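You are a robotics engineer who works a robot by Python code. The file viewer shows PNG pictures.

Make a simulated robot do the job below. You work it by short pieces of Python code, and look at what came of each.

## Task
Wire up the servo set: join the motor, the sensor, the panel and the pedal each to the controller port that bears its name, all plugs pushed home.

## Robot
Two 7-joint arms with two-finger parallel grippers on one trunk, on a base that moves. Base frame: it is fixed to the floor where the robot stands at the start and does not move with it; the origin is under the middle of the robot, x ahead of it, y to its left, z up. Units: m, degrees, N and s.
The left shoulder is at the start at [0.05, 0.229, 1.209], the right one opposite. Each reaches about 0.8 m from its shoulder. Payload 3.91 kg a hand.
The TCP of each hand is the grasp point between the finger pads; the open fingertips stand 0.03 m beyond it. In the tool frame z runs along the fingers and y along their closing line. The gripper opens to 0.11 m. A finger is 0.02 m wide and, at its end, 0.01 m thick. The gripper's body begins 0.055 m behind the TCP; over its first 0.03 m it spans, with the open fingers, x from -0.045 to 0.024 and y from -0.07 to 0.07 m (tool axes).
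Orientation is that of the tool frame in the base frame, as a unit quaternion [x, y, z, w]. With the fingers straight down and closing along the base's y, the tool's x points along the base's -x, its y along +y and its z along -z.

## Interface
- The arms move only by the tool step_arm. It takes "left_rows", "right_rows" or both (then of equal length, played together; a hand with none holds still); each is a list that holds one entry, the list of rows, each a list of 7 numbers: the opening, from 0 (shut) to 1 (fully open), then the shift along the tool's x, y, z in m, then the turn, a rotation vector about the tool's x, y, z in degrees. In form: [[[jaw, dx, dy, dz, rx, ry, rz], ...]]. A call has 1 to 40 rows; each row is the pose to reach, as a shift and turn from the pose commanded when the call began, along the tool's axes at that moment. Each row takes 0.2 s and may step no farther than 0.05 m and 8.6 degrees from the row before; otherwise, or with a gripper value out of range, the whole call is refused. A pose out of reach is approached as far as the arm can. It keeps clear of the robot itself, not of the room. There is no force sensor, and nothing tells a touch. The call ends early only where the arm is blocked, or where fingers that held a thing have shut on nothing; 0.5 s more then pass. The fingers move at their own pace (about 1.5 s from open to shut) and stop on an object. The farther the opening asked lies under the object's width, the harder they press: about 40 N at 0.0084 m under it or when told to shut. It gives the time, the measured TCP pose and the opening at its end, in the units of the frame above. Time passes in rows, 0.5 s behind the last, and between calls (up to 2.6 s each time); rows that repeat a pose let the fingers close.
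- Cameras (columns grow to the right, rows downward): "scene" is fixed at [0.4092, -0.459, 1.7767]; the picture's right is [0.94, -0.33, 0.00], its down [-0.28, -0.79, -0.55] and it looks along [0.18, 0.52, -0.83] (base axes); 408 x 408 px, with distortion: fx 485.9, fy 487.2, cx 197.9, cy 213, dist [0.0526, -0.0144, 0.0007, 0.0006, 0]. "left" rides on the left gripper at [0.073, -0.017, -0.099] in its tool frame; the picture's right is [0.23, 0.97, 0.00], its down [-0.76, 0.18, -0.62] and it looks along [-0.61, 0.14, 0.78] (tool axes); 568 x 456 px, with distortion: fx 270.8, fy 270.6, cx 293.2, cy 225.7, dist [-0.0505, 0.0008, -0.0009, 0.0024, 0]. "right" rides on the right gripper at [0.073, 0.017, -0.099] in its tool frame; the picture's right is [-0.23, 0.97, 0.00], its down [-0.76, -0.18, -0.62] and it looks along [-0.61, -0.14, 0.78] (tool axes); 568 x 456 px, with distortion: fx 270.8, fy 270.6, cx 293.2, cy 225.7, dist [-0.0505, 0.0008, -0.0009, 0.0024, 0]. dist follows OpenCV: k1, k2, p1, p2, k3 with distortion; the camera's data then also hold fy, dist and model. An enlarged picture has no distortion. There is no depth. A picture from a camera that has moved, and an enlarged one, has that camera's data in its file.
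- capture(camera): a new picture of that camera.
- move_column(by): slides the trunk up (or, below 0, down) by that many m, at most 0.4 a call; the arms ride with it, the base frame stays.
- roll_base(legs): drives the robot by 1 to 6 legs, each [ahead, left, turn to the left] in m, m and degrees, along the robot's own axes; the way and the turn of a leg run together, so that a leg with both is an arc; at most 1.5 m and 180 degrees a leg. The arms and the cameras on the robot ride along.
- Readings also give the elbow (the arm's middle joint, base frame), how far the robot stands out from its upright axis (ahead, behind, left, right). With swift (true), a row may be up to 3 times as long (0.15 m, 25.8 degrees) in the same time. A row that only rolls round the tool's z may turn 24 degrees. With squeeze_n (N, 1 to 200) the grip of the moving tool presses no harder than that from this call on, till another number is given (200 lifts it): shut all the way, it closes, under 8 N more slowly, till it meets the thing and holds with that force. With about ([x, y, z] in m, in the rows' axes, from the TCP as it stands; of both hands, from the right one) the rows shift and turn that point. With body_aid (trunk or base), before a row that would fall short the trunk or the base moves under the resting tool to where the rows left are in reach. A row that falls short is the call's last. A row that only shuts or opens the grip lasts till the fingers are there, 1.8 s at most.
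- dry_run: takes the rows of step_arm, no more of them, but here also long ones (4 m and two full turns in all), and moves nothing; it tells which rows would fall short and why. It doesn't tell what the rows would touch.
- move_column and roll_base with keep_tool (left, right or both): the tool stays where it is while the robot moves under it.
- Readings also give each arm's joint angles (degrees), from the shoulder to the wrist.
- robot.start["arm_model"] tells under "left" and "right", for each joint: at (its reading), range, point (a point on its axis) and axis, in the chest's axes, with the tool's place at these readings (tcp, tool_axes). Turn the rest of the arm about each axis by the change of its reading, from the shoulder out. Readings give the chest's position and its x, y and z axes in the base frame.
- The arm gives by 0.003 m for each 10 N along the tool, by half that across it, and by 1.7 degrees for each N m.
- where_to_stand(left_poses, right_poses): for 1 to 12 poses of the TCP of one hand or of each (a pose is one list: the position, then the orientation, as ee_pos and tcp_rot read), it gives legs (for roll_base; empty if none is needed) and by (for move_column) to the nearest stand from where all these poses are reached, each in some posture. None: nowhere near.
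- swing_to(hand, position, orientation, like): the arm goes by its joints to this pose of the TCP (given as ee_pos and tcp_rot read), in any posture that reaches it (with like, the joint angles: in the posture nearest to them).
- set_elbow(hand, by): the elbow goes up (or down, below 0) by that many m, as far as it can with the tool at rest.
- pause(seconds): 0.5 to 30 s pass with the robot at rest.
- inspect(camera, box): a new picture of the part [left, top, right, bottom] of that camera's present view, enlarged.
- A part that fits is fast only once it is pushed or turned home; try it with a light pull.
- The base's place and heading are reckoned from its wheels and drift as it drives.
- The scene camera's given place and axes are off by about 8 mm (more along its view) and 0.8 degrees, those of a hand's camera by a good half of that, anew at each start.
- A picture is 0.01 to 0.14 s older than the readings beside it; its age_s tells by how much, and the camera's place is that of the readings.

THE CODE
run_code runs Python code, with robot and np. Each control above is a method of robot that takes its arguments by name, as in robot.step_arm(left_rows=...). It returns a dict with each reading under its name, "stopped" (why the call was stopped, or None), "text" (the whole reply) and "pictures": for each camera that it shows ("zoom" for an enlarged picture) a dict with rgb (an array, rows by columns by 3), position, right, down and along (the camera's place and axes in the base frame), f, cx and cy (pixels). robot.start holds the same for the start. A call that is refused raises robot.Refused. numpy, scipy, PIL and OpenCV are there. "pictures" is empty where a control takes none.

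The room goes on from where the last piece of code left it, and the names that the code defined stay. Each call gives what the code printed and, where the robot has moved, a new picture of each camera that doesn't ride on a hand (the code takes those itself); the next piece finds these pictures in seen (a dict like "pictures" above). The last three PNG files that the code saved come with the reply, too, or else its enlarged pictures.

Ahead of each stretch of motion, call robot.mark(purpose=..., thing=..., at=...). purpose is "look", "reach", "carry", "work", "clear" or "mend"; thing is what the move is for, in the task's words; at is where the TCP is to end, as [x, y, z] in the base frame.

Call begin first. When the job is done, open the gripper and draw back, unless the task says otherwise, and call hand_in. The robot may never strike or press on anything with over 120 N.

Request:
begin()

```text
The code runs in /workdir/runs/start0.
time: 0.0
left_ee_pos: [0.382, 0.1655, 1.1853]
left_tcp_rot: [0.0, 1.0, 0.0, 0.001]
left_grip_width: 0.1101
left_joint angles: [106.6, 44.1, -77.7, 111.5, -69.4, 107.2, -108.2]
left_elbow: [0.2747, 0.4278, 1.2816]
right_ee_pos: [0.3167, -0.1564, 1.2112]
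right_tcp_rot: [0.0, 1.0, 0.0, 0.0]
right_grip_width: 0.1099
right_joint angles: [102.6, 42.4, -63.3, 120.9, -61.9, 114.0, -93.2]
right_elbow: [0.2823, -0.4239, 1.2693]
trunk travel left (down, up): [-0.429, 0.074]
robot x, y, heading: [-0.002, -0.0001, -0.2]
stands out: [0.427, 0.295, 0.495, 0.494]
chest position: [0.0005, 0.0008, 1.2085]
chest axes: [[1.0, 0.0, 0.0], [0.0, 1.0, 0.0], [0.0, 0.0, 1.0]]
at 0 s; pictures: scene
```

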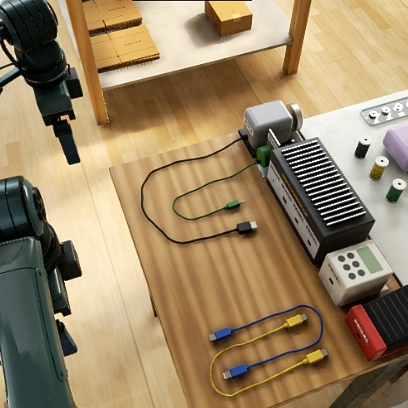

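```python
from PIL import Image
import json
print(robot.start.keys())
for k,v in robot.start.items():
    if k not in('pictures',): print(k, v)
p=robot.start['pictures']['scene']
print({k:v for k,v in p.items() if k!='rgb'})
def save(p,name,s=1):
    im=Image.fromarray(p['rgb'])
    if s!=1: im=im.resize((int(im.width*s),int(im.height*s)),Image.LANCZOS)
    im.save(name)
r=robot.capture(camera='scene'); save(r['pictures']['scene'],'s.png',2.5)
r=robot.capture(camera='left'); save(r['pictures']['left'],'l.png',1.5);print({k:v for k,v in r['pictures']['left'].items() if k!='rgb'})
r=robot.capture(camera='right'); save(r['pictures']['right'],'r.png',1.5)
```

```text
dict_keys(['stopped', 'text', 'time', 'left_ee_pos', 'left_tcp_rot', 'left_grip_width', 'left_joint angles', 'left_elbow', 'right_ee_pos', 'right_tcp_rot', 'right_grip_width', 'right_joint angles', 'right_elbow', 'trunk travel left (down, up)', 'robot x, y, heading', 'stands out', 'chest position', 'chest axes', 'pictures', 'arm_model'])
stopped None
text time: 0.0
left_ee_pos: [0.382, 0.1655, 1.1853]
left_tcp_rot: [0.0, 1.0, 0.0, 0.001]
left_grip_width: 0.1101
left_joint angles: [106.6, 44.1, -77.7, 111.5, -69.4, 107.2, -108.2]
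left_elbow: [0.2747, 0.4278, 1.2816]
right_ee_pos: [0.3167, -0.1564, 1.2112]
right_tcp_rot: [0.0, 1.0, 0.0, 0.0]
right_grip_width: 0.1099
right_joint angles: [102.6, 42.4, -63.3, 120.9, -61.9, 114.0, -93.2]
right_elbow: [0.2823, -0.4239, 1.2693]
trunk travel left (down, up): [-0.429, 0.074]
robot x, y, heading: [-0.002, -0.0001, -0.2]
stands out: [0.427, 0.295, 0.495, 0.494]
chest position: [0.0005, 0.0008, 1.2085]
chest axes: [[1.0, 0.0, 0.0], [0.0, 1.0, 0.0], [0.0, 0.0, 1.0]]
time 0.0
left_ee_pos [0.382, 0.1655, 1.1853]
left_tcp_rot [0.0, 1.0, 0.0, 0.001]
left_grip_width 0.1101
left_joint angles [106.6, 44.1, -77.7, 111.5, -69.4, 107.2, -108.2]
left_elbow [0.2747, 0.4278, 1.2816]
right_ee_pos [0.3167, -0.1564, 1.2112]
right_tcp_rot [0.0, 1.0, 0.0, 0.0]
right_grip_width 0.1099
right_joint angles [102.6, 42.4, -63.3, 120.9, -61.9, 114.0, -93.2]
right_elbow [0.2823, -0.4239, 1.2693]
trunk travel left (down, up) [-0.429, 0.074]
robot x, y, heading [-0.002, -0.0001, -0.2]
stands out [0.427, 0.295, 0.495, 0.494]
chest position [0.0005, 0.0008, 1.2085]
chest axes [[1.0, 0.0, 0.0], [0.0, 1.0, 0.0], [0.0, 0.0, 1.0]]
arm_model {'left': {'at': [106.6, 44.13, -77.66, 111.47, -69.45, 107.18, -108.18], 'range': [[-66.0, 170.0], [-23.0, 147.0], [-147.0, 147.0], [2.0, 144.0], [-164.0, 164.0], [-115.0, 115.0], [-172.0, 172.0]], 'point': [[0.05, 0.1646, 0.0], [0.05, 0.229, 0.0], [0.114, 0.2938, 0.0191], [0.275, 0.4308, 0.0716], [0.3208, 0.3515, 0.1068], [0.3816, 0.1664, 0.1672], [0.3817, 0.1664, 0.1122]], 'axis': [[0.0, -1.0, 0.0], [-0.2858, 0.0, 0.9583], [-0.6878, -0.6963, -0.2051], [0.4217, -0.1533, -0.8937], [-0.298, 0.9074, -0.2963], [0.9499, 0.3125, 0.0018], [-0.002, 0.0003, 1.0]], 'slides': [False, False, False, False, False, False, False], 'tcp': [0.3819, 0.1664, -0.0228], 'tool_axes':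 [[-1.0, -0.0005, -0.002], [-0.0005, 1.0, -0.0003], [0.002, -0.0003, -1.0]]}, 'right': {'at': [102.56, 42.4, -63.29, 120.85, -61.92, 114.0, -93.21], 'range': [[-66.0, 170.0], [-23.0, 147.0], [-147.0, 147.0], [2.0, 144.0], [-164.0, 164.0], [-115.0, 115.0], [-172.0, 172.0]], 'point': [[0.05, -0.1646, 0.0], [0.05, -0.229, 0.0], [0.117, -0.2917, 0.0149], [0.2832, -0.4248, 0.0612], [0.3056, -0.3421, 0.1088], [0.316, -0.156, 0.1918], [0.316, -0.156, 0.1368]], 'axis': [[0.0, -1.0, 0.0], [0.2174, 0.0, -0.9761], [0.7208, -0.6743, 0.1606], [-0.49, -0.3319, 0.8061], [0.0513, 0.9121, 0.4067], [-0.9984, 0.0561, 0.0], [0.0, 0.0, -1.0]], 'slides': [False, False, False, False, False, False, False], 'tcp': [0.316, -0.156, 0.0018], 'tool_axes': [[-1.0, 0.0001, 0.0], [0.0001, 1.0, 0.0], [0.0, 0.0, -1.0]]}}
{'position': array([ 0.4092, -0.459 ,  1.7767]), 'right': array([ 0.943 , -0.3328,  0.    ]), 'down': array([-0.2779, -0.7874, -0.5503]), 'along': array([ 0.1832,  0.5189, -0.835 ]), 'f': 485.9, 'cx': 197.9, 'cy': 213.0, 'fy': 487.2, 'dist': array([ 0.0526, -0.0144,  0.0007,  0.0006,  0.    ]), 'model': 'radial', 'age_s': 0.09}
{'position': array([0.308 , 0.1491, 1.2836]), 'right': array([-2.281e-01,  9.736e-01, -8.000e-04]), 'down': array([0.7597, 0.1785, 0.6252]), 'along': array([ 0.609 ,  0.1421, -0.7804]), 'f': 270.8, 'cx': 293.2, 'cy': 225.7, 'fy': 270.6, 'dist': array([-0.0505,  0.0008, -0.0009,  0.0024,  0.    ]), 'model': 'radial', 'age_s': 0.083}
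at 0 s; pictures: s.png, l.png, r.png
```

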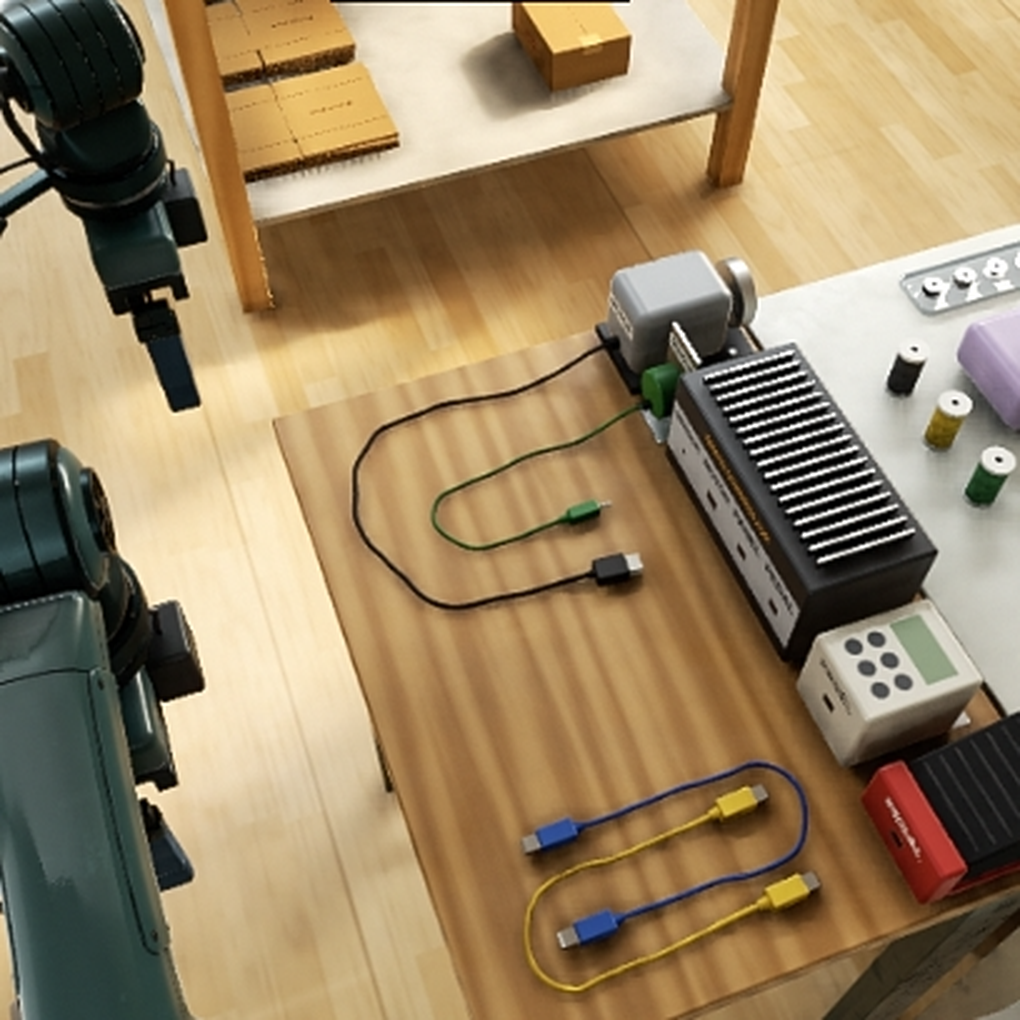

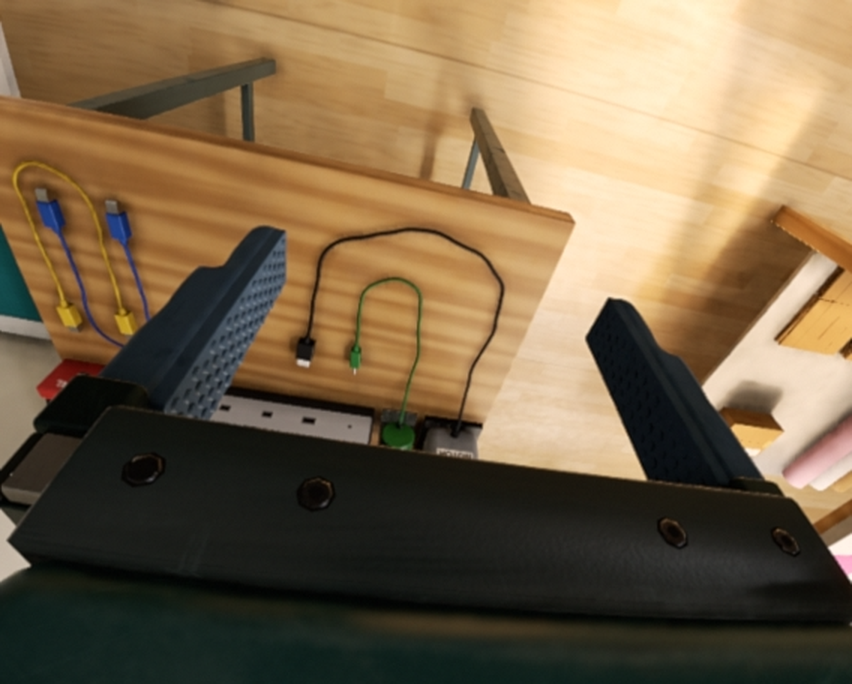

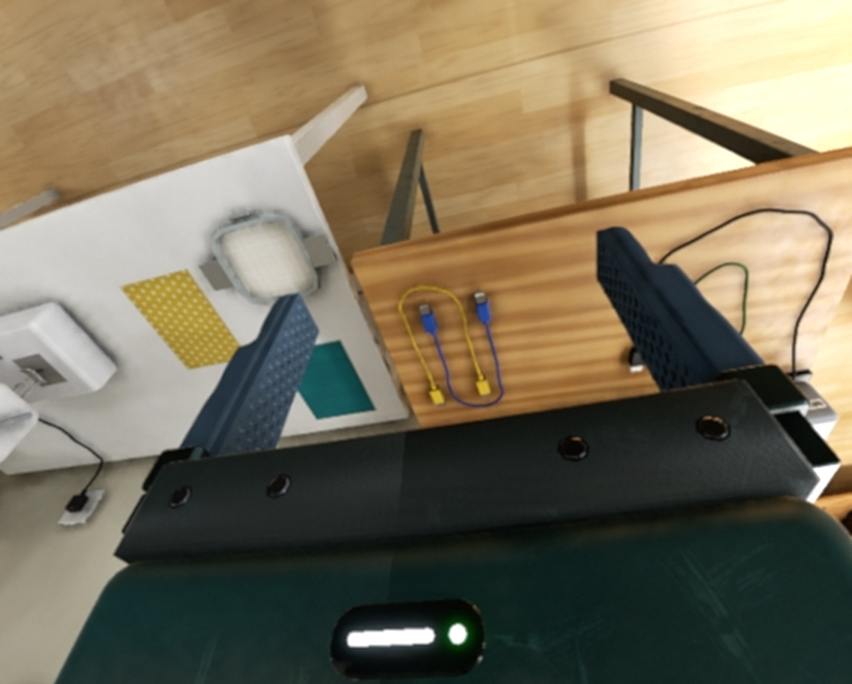

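```python
def zoom(cam,box,name=None):
    r=robot.inspect(camera=cam,box=box); p=r['pictures']['zoom']
    if name: save(p,name,1 if p['rgb'].shape[0]>700 else 2)
    return p
z1=zoom('scene',[255,150,335,270],'z1.png'); print({k:v for k,v in z1.items() if k!='rgb'}, z1['rgb'].shape)
z2=zoom('scene',[310,235,408,365],'z2.png')
z3=zoom('scene',[230,95,310,185],'z3.png')
```

```text
{'position': array([ 0.4092, -0.459 ,  1.7767]), 'right': array([ 0.943 , -0.3328,  0.    ]), 'down': array([-0.2779, -0.7874, -0.5503]), 'along': array([ 0.1832,  0.5189, -0.835 ]), 'f': 1659.3, 'cx': -126.5, 'cy': 214.2, 'age_s': 0.09} (408, 408, 3)
at 0 s; pictures: z1.png, z2.png, z3.png
```

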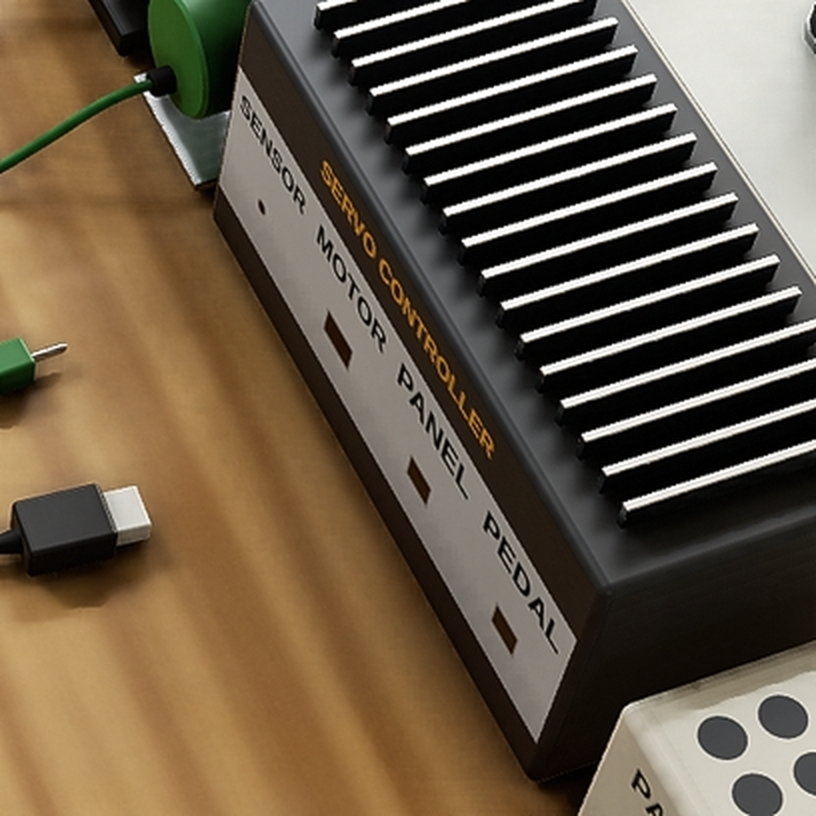

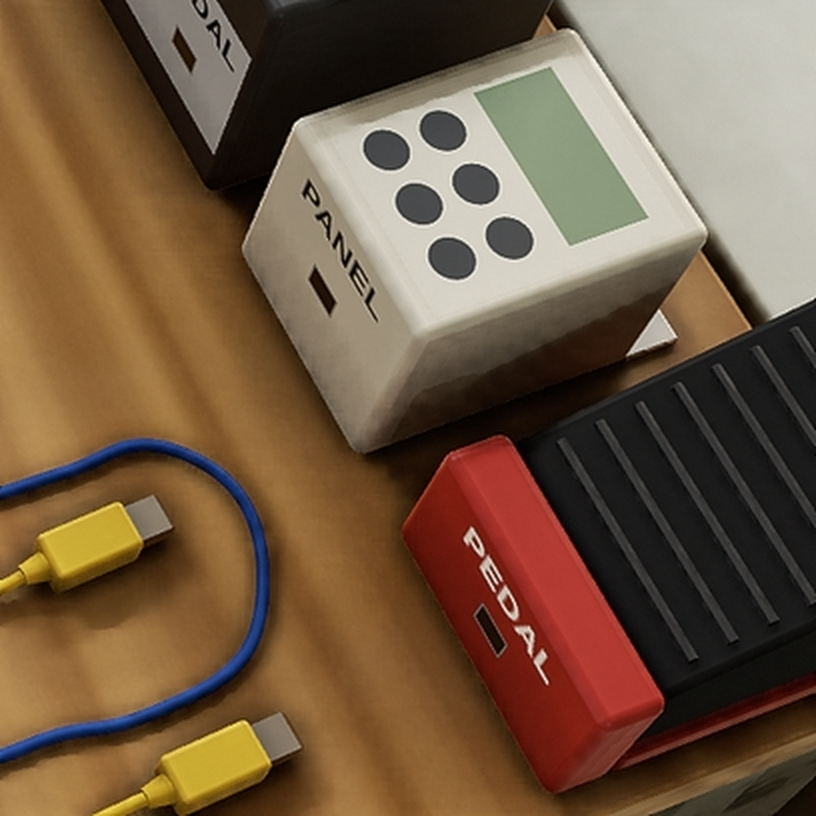

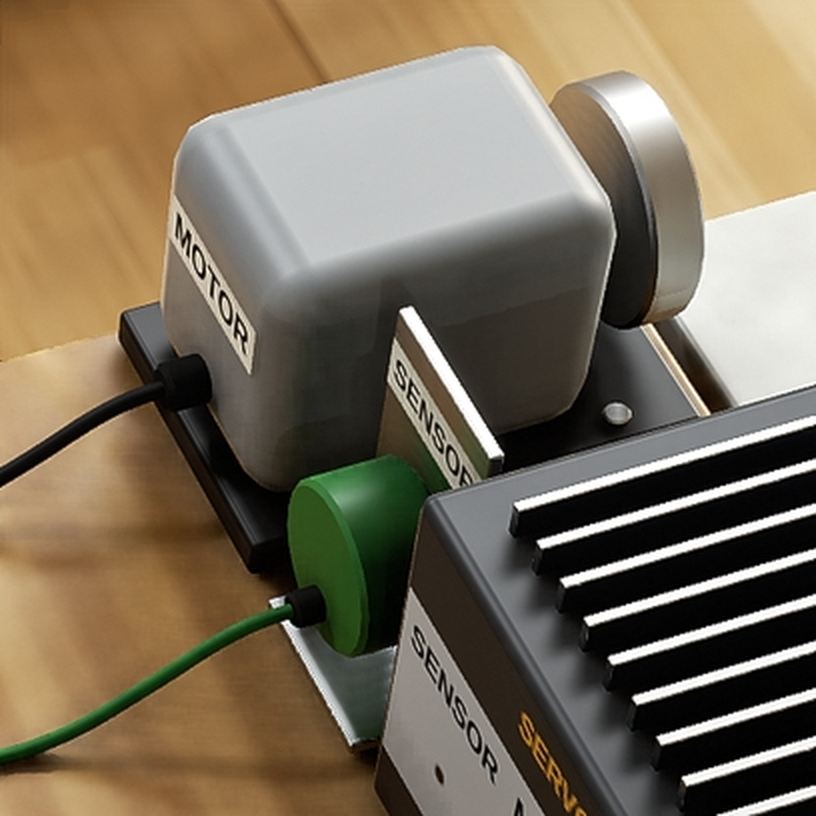

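```python
z4=zoom('scene',[200,305,280,385],'z4.png')
z5=zoom('scene',[265,300,340,375],'z5.png')
z6=zoom('scene',[210,185,270,245],'z6.png')
```

```text
at 0 s; pictures: z4.png, z5.png, z6.png
```

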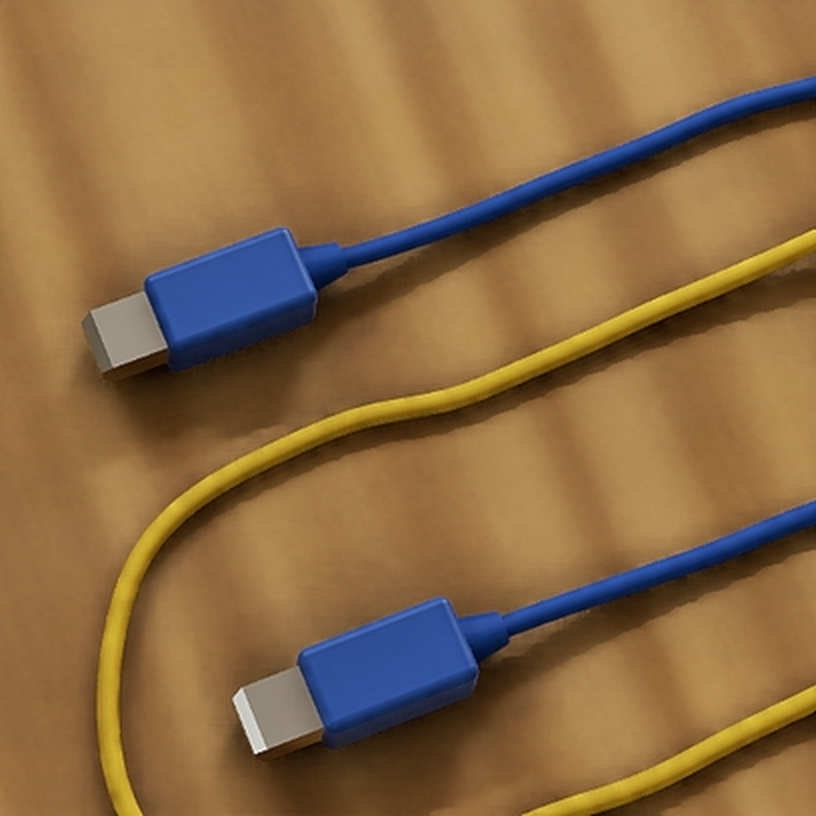

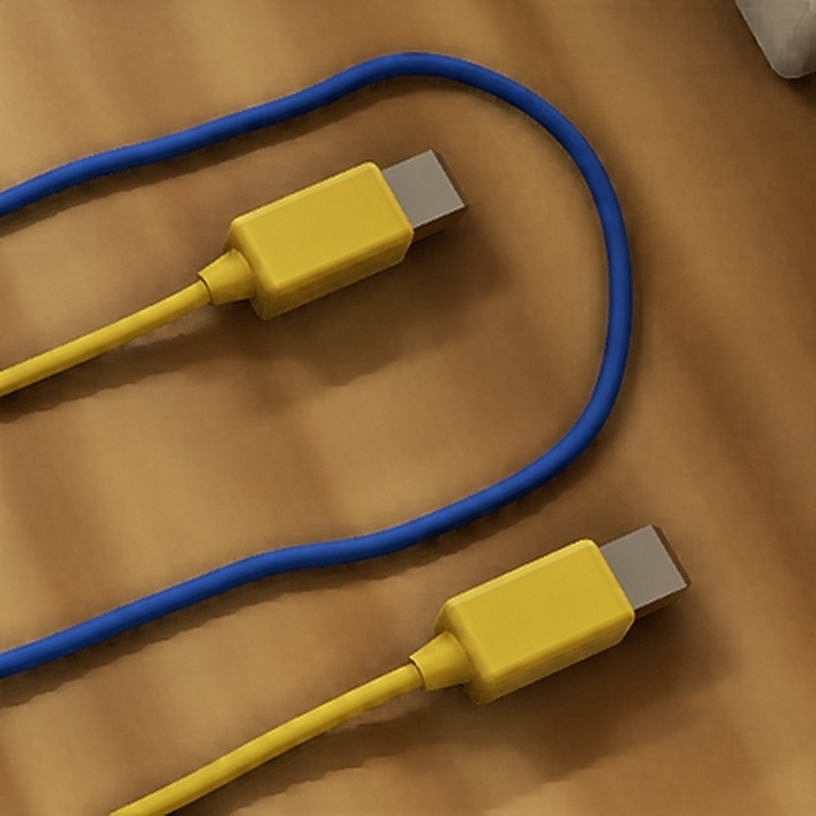

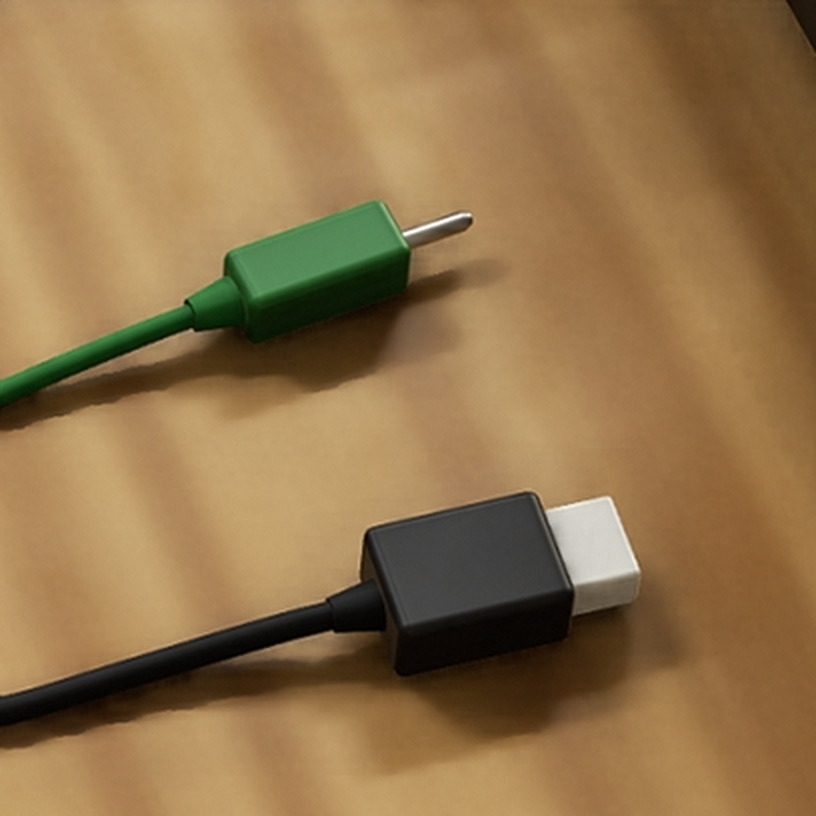

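```python
zl1=zoom('left',[135,210,265,310],'zl1.png')
zl2=zoom('left',[0,100,130,240],'zl2.png')
zr1=zoom('right',[250,180,350,280],'zr1.png')
print(zl1['rgb'].shape,zl2['rgb'].shape,zr1['rgb'].shape)
```

```text
(453, 568, 3) (453, 568, 3) (453, 568, 3)
at 0 s; pictures: zl1.png, zl2.png, zr1.png
```

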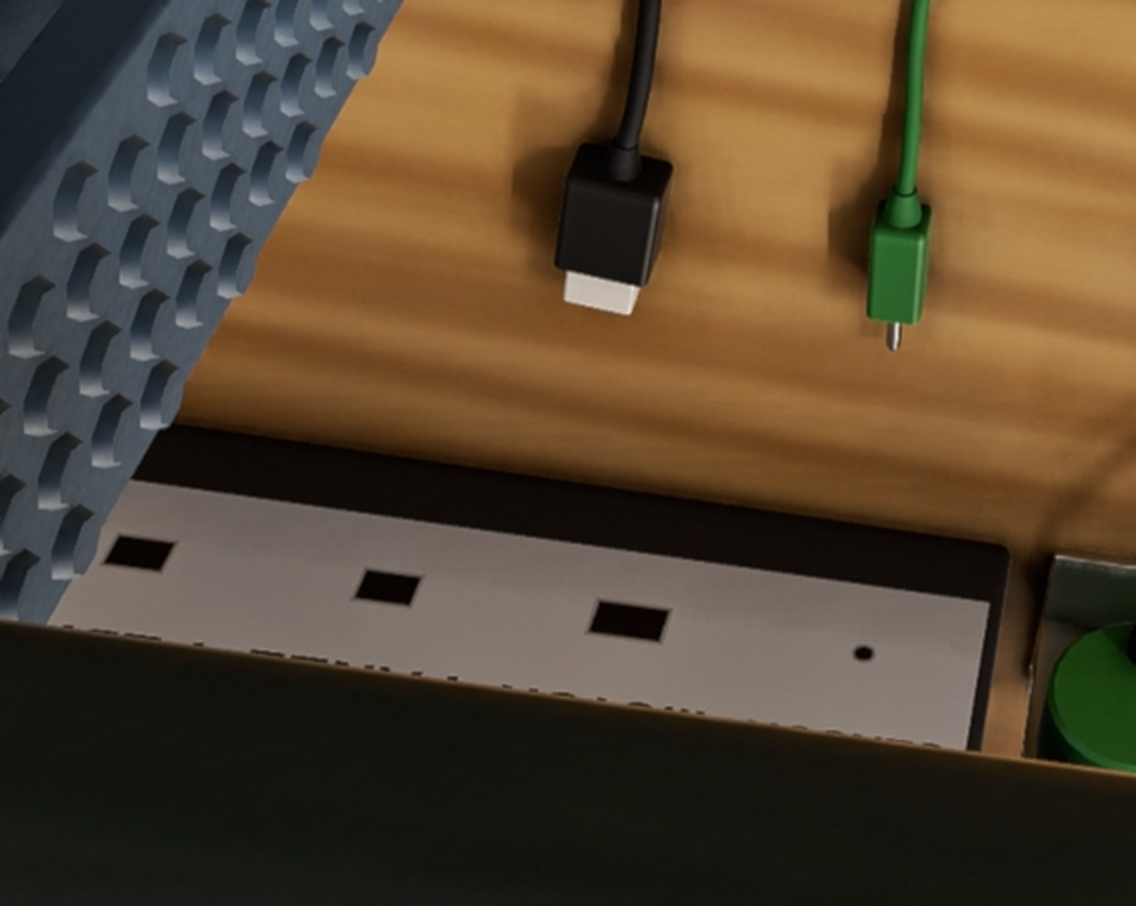

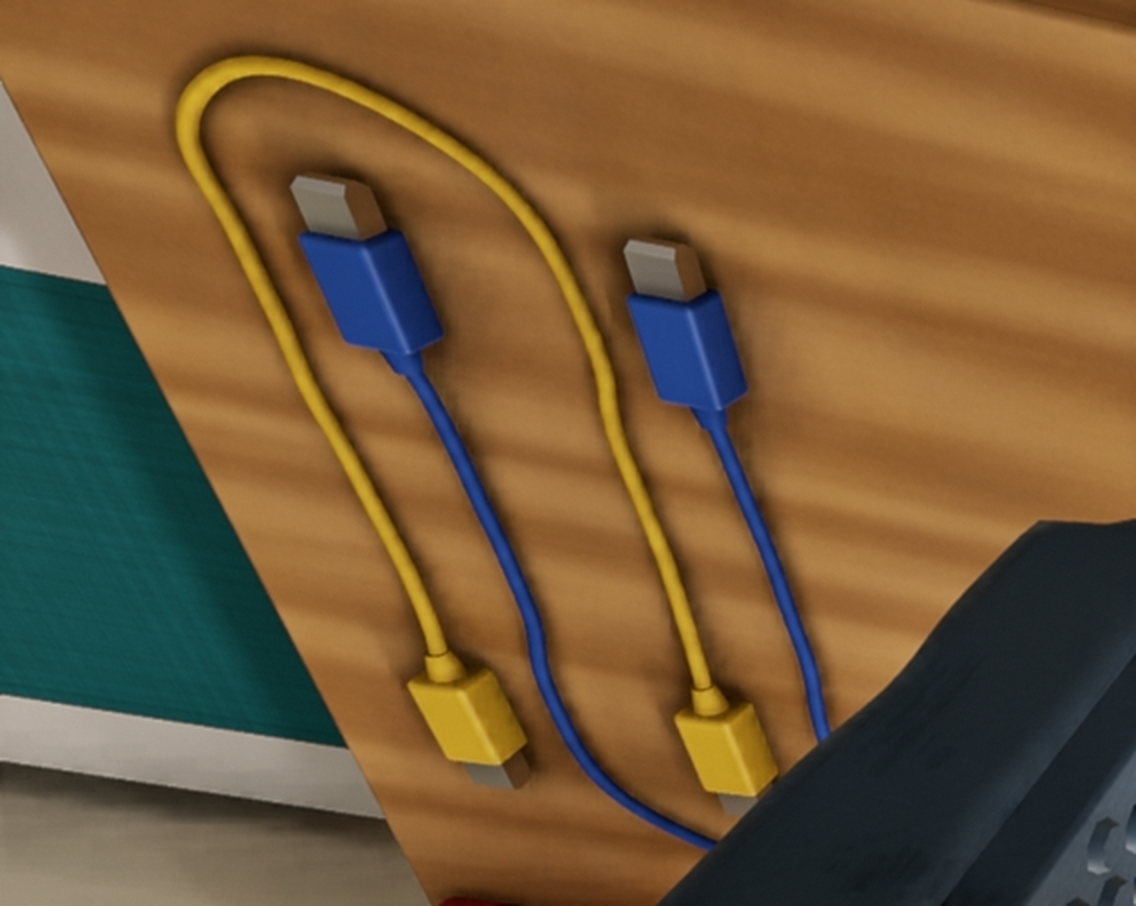

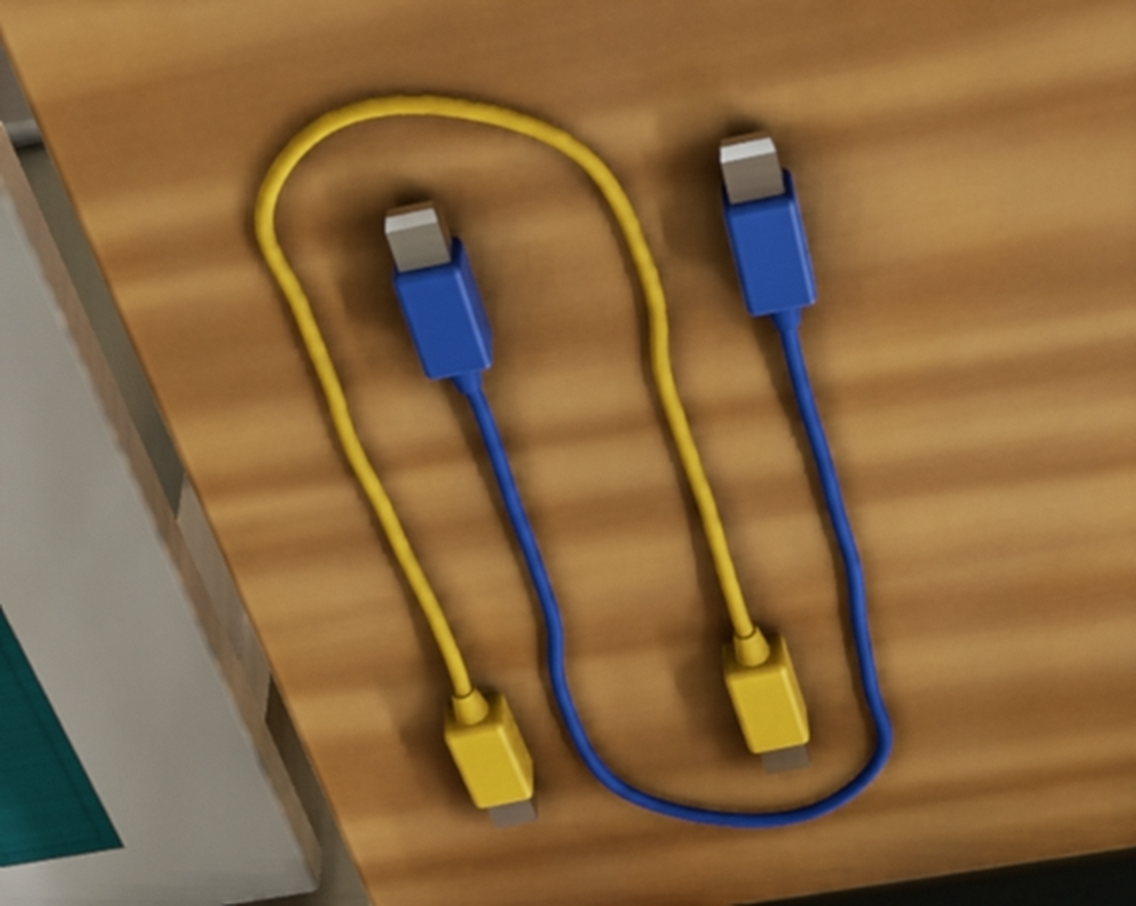

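```python
import cv2
from scipy.spatial.transform import Rotation as Rot
np.set_printoptions(precision=4,suppress=True,linewidth=150)
def ray(p,u,v,s=2):
    u=(u+0.5)/s-0.5; v=(v+0.5)/s-0.5
    fy=p.get('fy',p['f'])
    if 'dist' in p:
        K=np.array([[p['f'],0,p['cx']],[0,fy,p['cy']],[0,0,1]])
        x,y=cv2.undistortPoints(np.array([[[u,v]]],float),K,np.array(p['dist']))[0,0]
    else:
        x=(u-p['cx'])/p['f']; y=(v-p['cy'])/fy
    d=x*np.array(p['right'])+y*np.array(p['down'])+np.array(p['along'])
    return np.array(p['position'],float),d/np.linalg.norm(d)
def tri(*rays):
    A=np.zeros((3,3));b=np.zeros(3)
    for o,d in rays:
        M=np.eye(3)-np.outer(d,d);A+=M;b+=M@o
    X=np.linalg.solve(A,b)
    return X,np.array([np.linalg.norm(np.cross(X-o,d)) for o,d in rays])
def onz(r,z):
    o,d=r; return o+d*(z-o[2])/d[2]
def onx(r,x):
    o,d=r; return o+d*(x-o[0])/d[0]
def proj(p,X,s=2):
    d=np.array(X)-p['position']; z=d@p['along']; x=d@p['right']/z; y=d@p['down']/z
    if 'dist' in p:
        k1,k2,p1,p2,k3=p['dist']; r2=x*x+y*y; k=1+k1*r2+k2*r2*r2
        x,y=x*k+2*p1*x*y+p2*(r2+2*x*x), y*k+p1*(r2+2*y*y)+2*p2*x*y
    return (np.array([x*p['f']+p['cx'],y*p.get('fy',p['f'])+p['cy']])+0.5)*s-0.5
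pts={'pin':[(z6,471,218),(zl1,894,348)],
'k_fl':[(z6,535,493),(zl1,645,285)],'k_fr':[(z6,571,588),(zl1,557,266)],'k_rl':[(z6,367,531),(zl1,660,195)],'k_rr':[(z6,400,627),(zl1,570,177)],
'g_fl':[(z6,383,201),(zl1,917,322)],'g_fr':[(z6,409,250),(zl1,868,317)],'g_rl':[(z6,226,255),(zl1,922,236)],'g_rr':[(z6,251,305),(zl1,873,231)],
'sens':[(z1,262,207),(zl1,863,653)],'mot':[(z1,339,340),(zl1,629,621)],'pan':[(z1,420,481),(zl1,388,587)],'ped':[(z1,505,630),(zl1,139,553)],
'ctl_bl':[(z1,214,222),(zl1,1008,547)],
'b1_rl':[(z4,287,228),(zl2,722,408),(zr1,807,306)],'b1_rr':[(z4,316,293),(zl2,664,402),(zr1,752,315)],'b1_fl':[(z4,146,280),(zl2,690,305),(zr1,785,196)],'b1_fr':[(z4,171,346),(zl2,628,298),(zr1,727,206)],
'b2_rl':[(z4,446,598),(zl2,405,353),(zr1,483,370)],'b2_rr':[(z4,476,670),(zl2,345,343),(zr1,428,378)],'b2_fl':[(z4,300,655),(zl2,365,243),(zr1,455,263)],'b2_fr':[(z4,328,728),(zl2,301,235),(zr1,397,274)],
'y1_fl':[(z5,376,163),(zl2,752,795),(zr1,805,744)],'y1_fr':[(z5,413,232),(zl2,703,789),(zr1,752,752)],'y1_rl':[(z5,233,222),(zl2,728,738),(zr1,785,672)],'y1_rr':[(z5,267,291),(zl2,677,722),(zr1,728,680)],
'y2_fl':[(z5,593,540),(zr1,530,799)],'y2_fr':[(z5,634,614),(zr1,478,808)],'y2_rl':[(z5,445,603),(zr1,503,728)],'y2_rr':[(z5,483,677),(zr1,447,737)],
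}
P={}
for k,v in pts.items():
    X,e=tri(*[ray(*a) for a in v]);P[k]=X;print(k,X,e)
```

```text
pin [0.7304 0.1175 0.8506] [0.0061 0.0061]
k_fl [0.7157 0.0565 0.8591] [0.005 0.005]
k_fr [0.713 0.036 0.861] [0.0044 0.0044]
k_rl [0.6869 0.059  0.8579] [0.0046 0.0046]
k_rr [0.6842 0.0386 0.8603] [0.0043 0.0043]
g_fl [0.7158 0.1227 0.8551] [0.0058 0.0058]
g_fr [0.7156 0.1107 0.8566] [0.0056 0.0056]
g_rl [0.6866 0.1209 0.8553] [0.0058 0.0058]
g_rr [0.6865 0.1092 0.8565] [0.0058 0.0058]
sens [0.7993 0.1229 0.8937] [0.0067 0.0067]
mot [0.7998 0.0634 0.8947] [0.006 0.006]
pan [0.7999 0.004  0.8958] [0.0052 0.0052]
ped [ 0.7995 -0.0553  0.8976] [0.0045 0.0045]
ctl_bl [0.8025 0.1548 0.8463] [0.0081 0.0081]
b1_rl [ 0.5764 -0.1553  0.8628] [0.0048 0.0033 0.0074]
b1_rr [ 0.5767 -0.1688  0.8636] [0.0053 0.0042 0.0085]
b1_fl [ 0.5469 -0.1558  0.8622] [0.0049 0.0038 0.0078]
b1_fr [ 0.5467 -0.1694  0.8636] [0.0053 0.0045 0.0087]
b2_rl [ 0.5771 -0.2315  0.8651] [0.0046 0.0045 0.0081]
b2_rr [ 0.5771 -0.2451  0.8653] [0.0049 0.0051 0.0089]
b2_fl [ 0.5479 -0.2315  0.8632] [0.005  0.005  0.0087]
b2_fr [ 0.548  -0.2453  0.8641] [0.0052 0.0054 0.0093]
y1_fl [ 0.7182 -0.1783  0.8648] [0.0054 0.0049 0.0086]
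y1_fr [ 0.7184 -0.1925  0.8651] [0.0053 0.0053 0.0089]
y1_rl [ 0.6905 -0.1791  0.8659] [0.0065 0.0062 0.0087]
y1_rr [ 0.6898 -0.1936  0.8655] [0.0056 0.0052 0.0084]
y2_fl [ 0.7312 -0.2515  0.8492] [0.0044 0.0044]
y2_fr [ 0.7318 -0.2661  0.8492] [0.0041 0.0041]
y2_rl [ 0.7018 -0.2527  0.8494] [0.0049 0.0049]
y2_rr [ 0.7016 -0.2674  0.8501] [0.0041 0.0041]
at 0 s; pictures: none, as the robot has not moved
```

```python
S0=robot.capture(camera='scene')['pictures']['scene'];L0=robot.capture(camera='left')['pictures']['left'];R0=robot.capture(camera='right')['pictures']['right']
print('table FL corner',tri(ray(S0,273,420,2.5),ray(L0,574,222,1.5)))
print('table FR corner',onz(ray(R0,353,260,1.5),0.84))
print('leg foot L',onz(ray(L0,478,110,1.5),0),onz(ray(R0,615,85,1.5),0))
print('leg foot R',onz(ray(L0,272,65,1.5),0),onz(ray(R0,417,131,1.5),0))
print('white table corner',onz(ray(R0,290,135,1.5),0.75),'foot',onz(ray(R0,360,90,1.5),0))
print('ctl top front',onx(ray(z1,603,590),0.80),'bottom',onx(ray(z1,533,780),0.80))
print('panel top',onx(ray(z2,418,335),0.80),onx(ray(z2,298,122),0.80),'bot',onx(ray(z2,360,452),0.80),'port',onx(ray(z2,322,291),0.80))
print('pedal top',onx(ray(z2,603,728),0.80),'bot',onx(ray(z2,550,793),0.80),'port',onx(ray(z2,490,630),0.80))
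print('ctl pedal port',onx(ray(z2,184,50),0.80))
def Rtool(yaw,tilt,roll=0):
    # yaw: heading of the plug, tilt: fingers lean toward that heading
    return Rot.from_euler('z',yaw,degrees=True)*Rot.from_euler('x',roll,degrees=True)*Rot.from_euler('y',-tilt,degrees=True)*Rot.from_quat([0,1,0,0])
print(Rtool(0,25).as_matrix())
def pose(p,R): return list(map(float,p))+list(map(float,R.as_quat()))
for t in (0,15,25,35):
    o=lambda yaw: -Rtool(yaw,t).apply([0,0,0.024])
    lp=[pose(np.array(q)+o(0),Rtool(0,t)) for q in ([0.70,0.047,0.85],[0.79,0.063,0.895],[0.79,0.123,0.895])]
    rp=[pose(np.array(q)+o(0),Rtool(0,t)) for q in ([0.79,0.004,0.895],[0.79,-0.25,0.88],[0.70,-0.26,0.85])]+[pose(np.array(q)+o(180),Rtool(180,t)) for q in ([0.56,-0.16,0.85],[0.56,-0.24,0.85])]
    print(t,robot.where_to_stand(left_poses=lp,right_poses=rp)['text'])
```

```text
table FL corner (array([0.4577, 0.3488, 0.8116]), array([0.0046, 0.0046]))
table FR corner [ 0.4562 -0.3051  0.84  ]
leg foot L [0.4804 0.2975 0.    ] [0.4855 0.3059 0.    ]
leg foot R [ 0.4946 -0.2743  0.    ] [ 0.4799 -0.2658  0.    ]
white table corner [ 0.3095 -0.3533  0.75  ] foot [ 0.3381 -0.3944  0.    ]
ctl top front [ 0.8    -0.0852  0.9609] bottom [ 0.8    -0.0891  0.8508]
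panel top [ 0.8    -0.1872  0.9359] [ 0.8    -0.1113  0.9363] bot [ 0.8    -0.1911  0.8558] port [ 0.8    -0.149   0.8904]
pedal top [ 0.8    -0.305   0.9145] bot [ 0.8    -0.307   0.8592] port [ 0.8    -0.2611  0.8781]
ctl pedal port [ 0.8    -0.0539  0.8869]
[[-0.9063  0.      0.4226]
 [ 0.      1.      0.    ]
 [-0.4226  0.     -0.9063]]
0 legs: [[0.3, 0.0, 0.0]]
by: 0.0
15 legs: [[0.3, 0.0, 0.0]]
by: 0.0
25 legs: [[0.225, 0.0, 0.0]]
by: 0.0
35 legs: [[0.225, 0.0, 0.0]]
by: 0.0
at 0 s; pictures: scene
```

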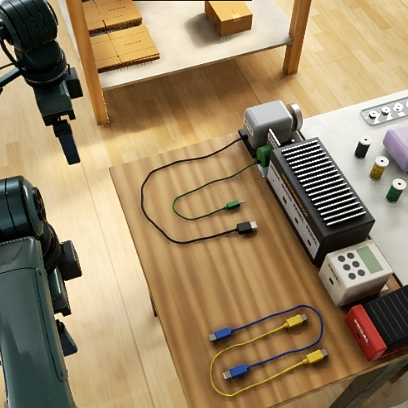

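```python
def zoom_at(cam,X,mag=6,full=None):
    if full is None: full=robot.capture(camera=cam)['pictures'][cam]
    u,v=proj(full,X,1); H,W=full['rgb'].shape[:2]
    return zoom_uv(cam,u,v,mag,W,H)
def zoom_uv(cam,u,v,mag=6,W=None,H=None):
    if W is None: W,H=(408,408) if cam=='scene' else (568,456)
    w,h=W/mag,H/mag
    l=min(max(u-w/2,0),W-w);t=min(max(v-h/2,0),H-h)
    r=robot.inspect(camera=cam,box=[int(round(l)),int(round(t)),int(round(l+w)),int(round(t+h))]); p=r['pictures']['zoom']; p['cam']=cam
    p['read']={k:v for k,v in r.items() if k!='pictures'}
    return p
def sheet(ps,name,cols=2,s=1):
    ims=[Image.fromarray(p['rgb'] if isinstance(p,dict) else p) for p in ps]
    ims=[im.resize((int(im.width*s),int(im.height*s)),Image.LANCZOS) for im in ims]
    w=max(i.width for i in ims);h=max(i.height for i in ims)
    o=Image.new('RGB',(w*cols,h*((len(ims)+cols-1)//cols)))
    for i,im in enumerate(ims): o.paste(im,((i%cols)*w,(i//cols)*h))
    o.save(name)
SZ={}
for k,(u,v) in dict(sens=(273.5,180),mot=(284.5,199.5),pan=(296.5,220),ped=(309,242),dpan=(331,281),dped=(358,335)).items():
    SZ[k]=zoom_uv('scene',u,v)
sheet(list(SZ.values()),'a.png',3)
for k,(u,v) in dict(k=(245,228),g=(234,205),b1=(222,333),b2=(237,371),y1=(295,321),y2=(315,357)).items():
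    SZ[k]=zoom_uv('scene',u,v)
print(SZ['k']['read'])
fz=zoom_uv('scene',66,140); save(fz,'b.png',2)
fl1=zoom_uv('left',170,180,4);fl2=zoom_uv('left',415,225,4);fr1=zoom_uv('right',190,220,4);fr2=zoom_uv('right',420,180,4)
sheet([fl1,fl2,fr1,fr2],'c.png',2)
for u in (100,200,284,400,500): print(onz(ray(R0,u,0,1),0),onz(ray(R0,u,0,1),0.3))
```

```text
{'stopped': None, 'text': '6.01 times; it has an f, cx and cy of its own', '6.01 times; it has an f, cx and cy of its own': ''}
[-0.0011 -0.8571  0.    ] [ 0.0546 -0.693   0.3   ]
[ 0.1062 -0.4758  0.    ] [ 0.1373 -0.399   0.3   ]
[ 0.1846 -0.1641  0.    ] [ 0.1978 -0.1586  0.3   ]
[0.2805 0.2674 0.    ] [0.2718 0.1741 0.3   ]
[0.3537 0.6532 0.    ] [0.3282 0.4715 0.3   ]
at 0 s; pictures: a.png, b.png, c.png
```

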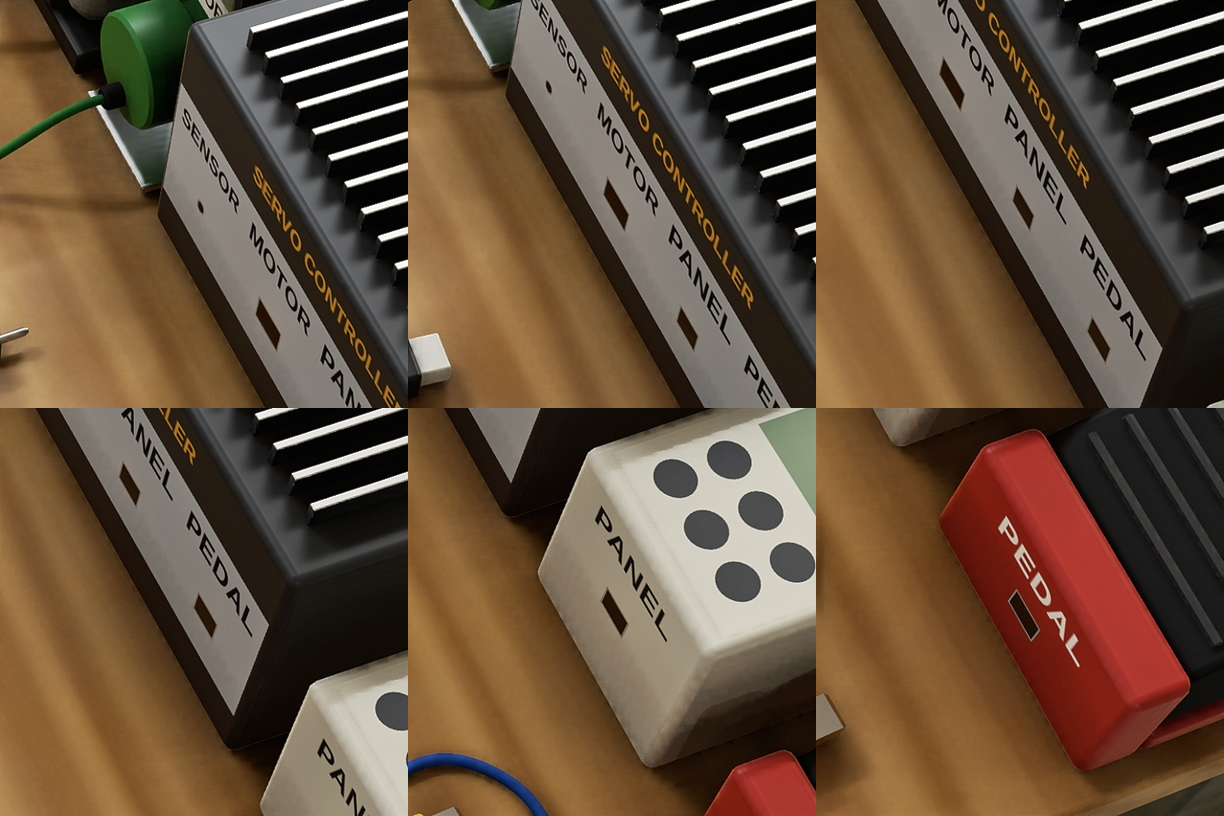

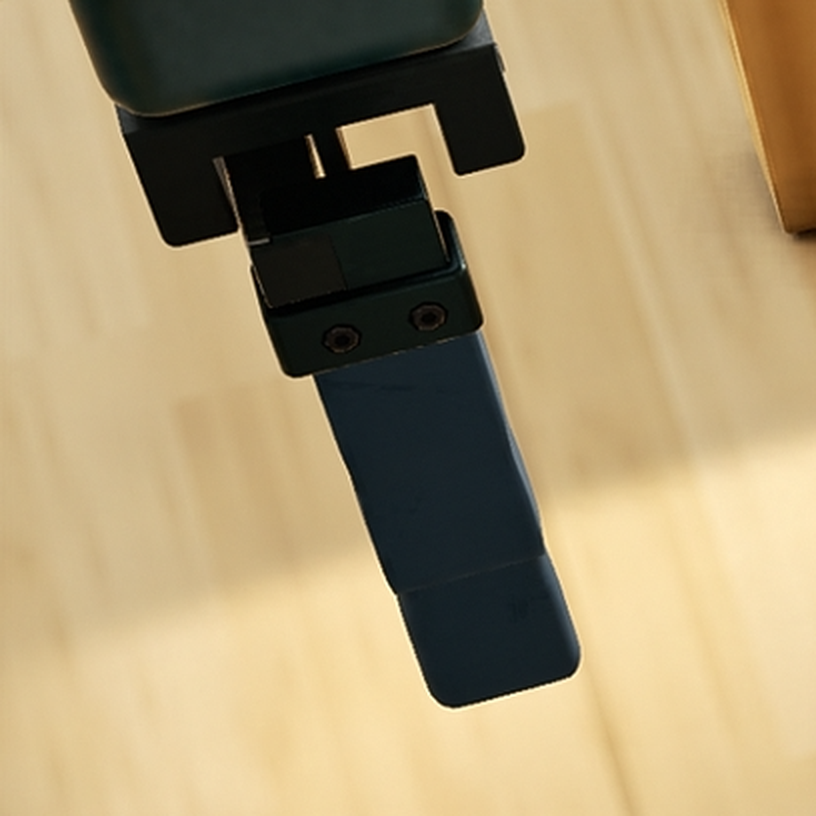

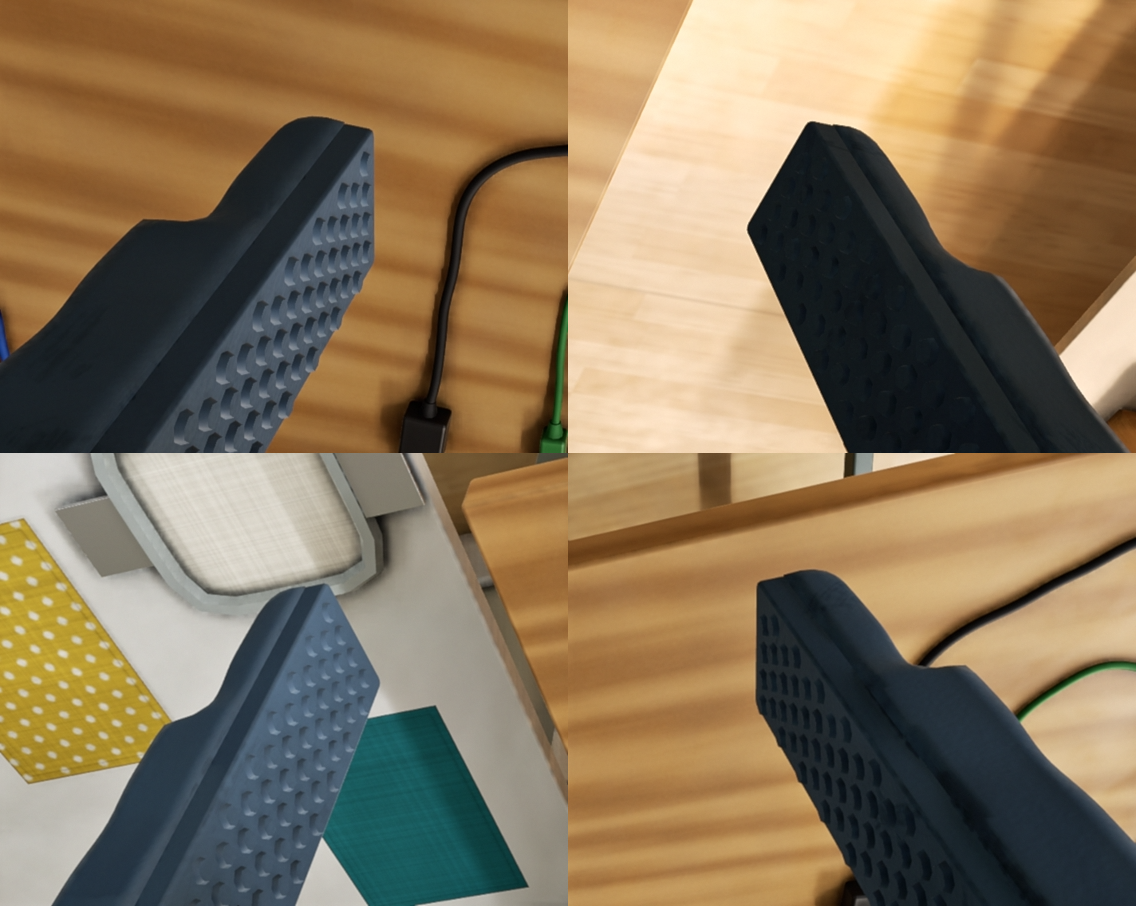

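```python
from scipy.optimize import least_squares
st=robot.start
def camR(p): return np.array([p['right'],p['down'],p['along']]).T
for h,p in (('left',L0),('right',R0)):
    R=Rot.from_quat(st[h+'_tcp_rot']).as_matrix()
    print(h,st[h+'_tcp_rot'],R.T@(p['position']-st[h+'_ee_pos']));print((R.T@camR(p)).T)
print(robot.capture(camera='left')['text'])
for h,zs in (('left',(fl1,fl2)),('right',(fr1,fr2))):
    R=Rot.from_quat(st[h+'_tcp_rot'])
    for z,y in zip(zs,(-0.055,0.055)):
        print(h,[proj(z,st[h+'_ee_pos']+R.apply([x,y,0.03]),1) for x in (0.01,-0.01)])
AM=st['arm_model']
def fk(h,q):
    m=AM[h];R=np.eye(3);t=np.zeros(3);el=None
    for i in range(7):
        a=np.array(m['axis'][i]);p=np.array(m['point'][i])
        if i==3: el=R@p+t
        Ri=Rot.from_rotvec(a/np.linalg.norm(a)*np.radians(q[i]-m['at'][i])).as_matrix()
        t=R@(p-Ri@p)+t;R=R@Ri
    return R@np.array(m['tcp'])+t,R@np.array(m['tool_axes']).T,el
def ik(h,p,R,q0,chest):
    rg=np.array(AM[h]['range'])
    def f(q):
        a,B,_=fk(h,q)
        return np.r_[(a+chest-p)*1000,np.degrees((Rot.from_matrix(B)*R.inv()).as_rotvec())*5,(q-q0)*0.01]
    s=least_squares(f,np.clip(q0,rg[:,0]+.1,rg[:,1]-.1),bounds=(rg[:,0],rg[:,1]))
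    return s.x,np.abs(s.fun[:6]).max(),fk(h,s.x)[2]+chest
for dx in (0.2,0.225):
  ch=np.array([dx,0,1.2085]);t=25
  for h,l in (('left',[([0.70,0.047,0.85],0),([0.79,0.063,0.895],0),([0.79,0.123,0.895],0)]),('right',[([0.56,-0.2,1.0],-90),([0.56,-0.24,0.85],-179),([0.68,-0.17,1.02],-90),([0.79,0.004,0.895],0),([0.79,-0.25,0.88],0)])):
    q=np.array(AM[h]['at'])
    for p,yaw in l:
        R=Rtool(yaw,t);q,e,el=ik(h,np.array(p)-R.apply([0,0,0.026]),R,q,ch);print(dx,h,p,yaw,q.round(0),round(e,2),el)
```

```text
left [0.0, 1.0, 0.0, 0.001] [ 0.0738 -0.0164 -0.0984]
[[ 0.2281  0.9736  0.0003]
 [-0.7609  0.1785 -0.6237]
 [-0.6074  0.1421  0.7816]]
right [0.0, 1.0, 0.0, 0.0] [ 0.0744  0.0161 -0.0991]
[[-0.2266  0.974  -0.0004]
 [-0.7609 -0.1773 -0.6242]
 [-0.608  -0.1411  0.7813]]
taken
left [array([366.7757, 111.2479]), array([367.9868, 242.7535])]
left [array([189.5567,  96.3833]), array([130.8668, 205.1528])]
right [array([311.4431, 116.3953]), array([369.2227, 224.3797])]
right [array([190.8367, 109.937 ]), array([189.3701, 242.3965])]
0.2 left [0.7, 0.047, 0.85] 0 [  75.   22. -102.   97. -132.   72.  -94.] 0.0 [0.5342 0.326  1.1292]
0.2 left [0.79, 0.063, 0.895] 0 [  80.   19.  -97.   80. -122.   68. -111.] 0.0 [0.5438 0.313  1.1529]
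0.2 left [0.79, 0.123, 0.895] 0 [  80.   29.  -97.   85. -121.   66. -115.] 0.0 [0.5267 0.3604 1.1571]
0.2 right [0.56, -0.2, 1.0] -90 [ 87.  38. -89. 122. -96. 115.  -7.] 0.0 [ 0.506  -0.4045  1.1958]
0.2 right [0.56, -0.24, 0.85] -179 [ 68.  49. -90.  97. -88.  92.  48.] 0.0 [ 0.4528 -0.4494  1.1262]
0.2 right [0.68, -0.17, 1.02] -90 [ 94.  25. -94.  91. -97. 110. -26.] 0.0 [ 0.5381 -0.3435  1.228 ]
0.2 right [0.79, 0.004, 0.895] 0 [  85.    7. -106.   71. -114.   64. -106.] 0.0 [ 0.5586 -0.2471  1.1786]
0.2 right [0.79, -0.25, 0.88] 0 [  87.   44. -110.   87. -113.   52. -124.] 0.0 [ 0.4862 -0.4298  1.1893]
0.225 left [0.7, 0.047, 0.85] 0 [  74.   23. -102.  102. -134.   74.  -90.] 0.0 [0.556  0.332  1.1255]
0.225 left [0.79, 0.063, 0.895] 0 [  79.   22.  -97.   87. -124.   70. -107.] 0.0 [0.5649 0.3251 1.1519]
0.225 left [0.79, 0.123, 0.895] 0 [  80.   31.  -97.   92. -123.   68. -110.] 0.0 [0.5453 0.3729 1.1569]
0.225 right [0.56, -0.2, 1.0] -90 [ 87.  39. -90. 127. -94. 115.  -2.] 0.0 [ 0.5287 -0.4077  1.1966]
0.225 right [0.56, -0.24, 0.85] -179 [ 68.  52. -92. 103. -88.  90.  50.] 0.0 [ 0.4668 -0.4603  1.1301]
0.225 right [0.68, -0.17, 1.02] -90 [ 94.  27. -94.  98. -95. 111. -21.] 0.0 [ 0.5588 -0.3536  1.2283]
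0.225 right [0.79, 0.004, 0.895] 0 [  87.    9. -107.   79. -116.   65. -100.] 0.0 [ 0.5834 -0.2573  1.1847]
0.225 right [0.79, -0.25, 0.88] 0 [  89.   47. -113.   94. -116.   52. -119.] 0.0 [ 0.5011 -0.4416  1.1968]
at 0 s; pictures: none, as the robot has not moved
```

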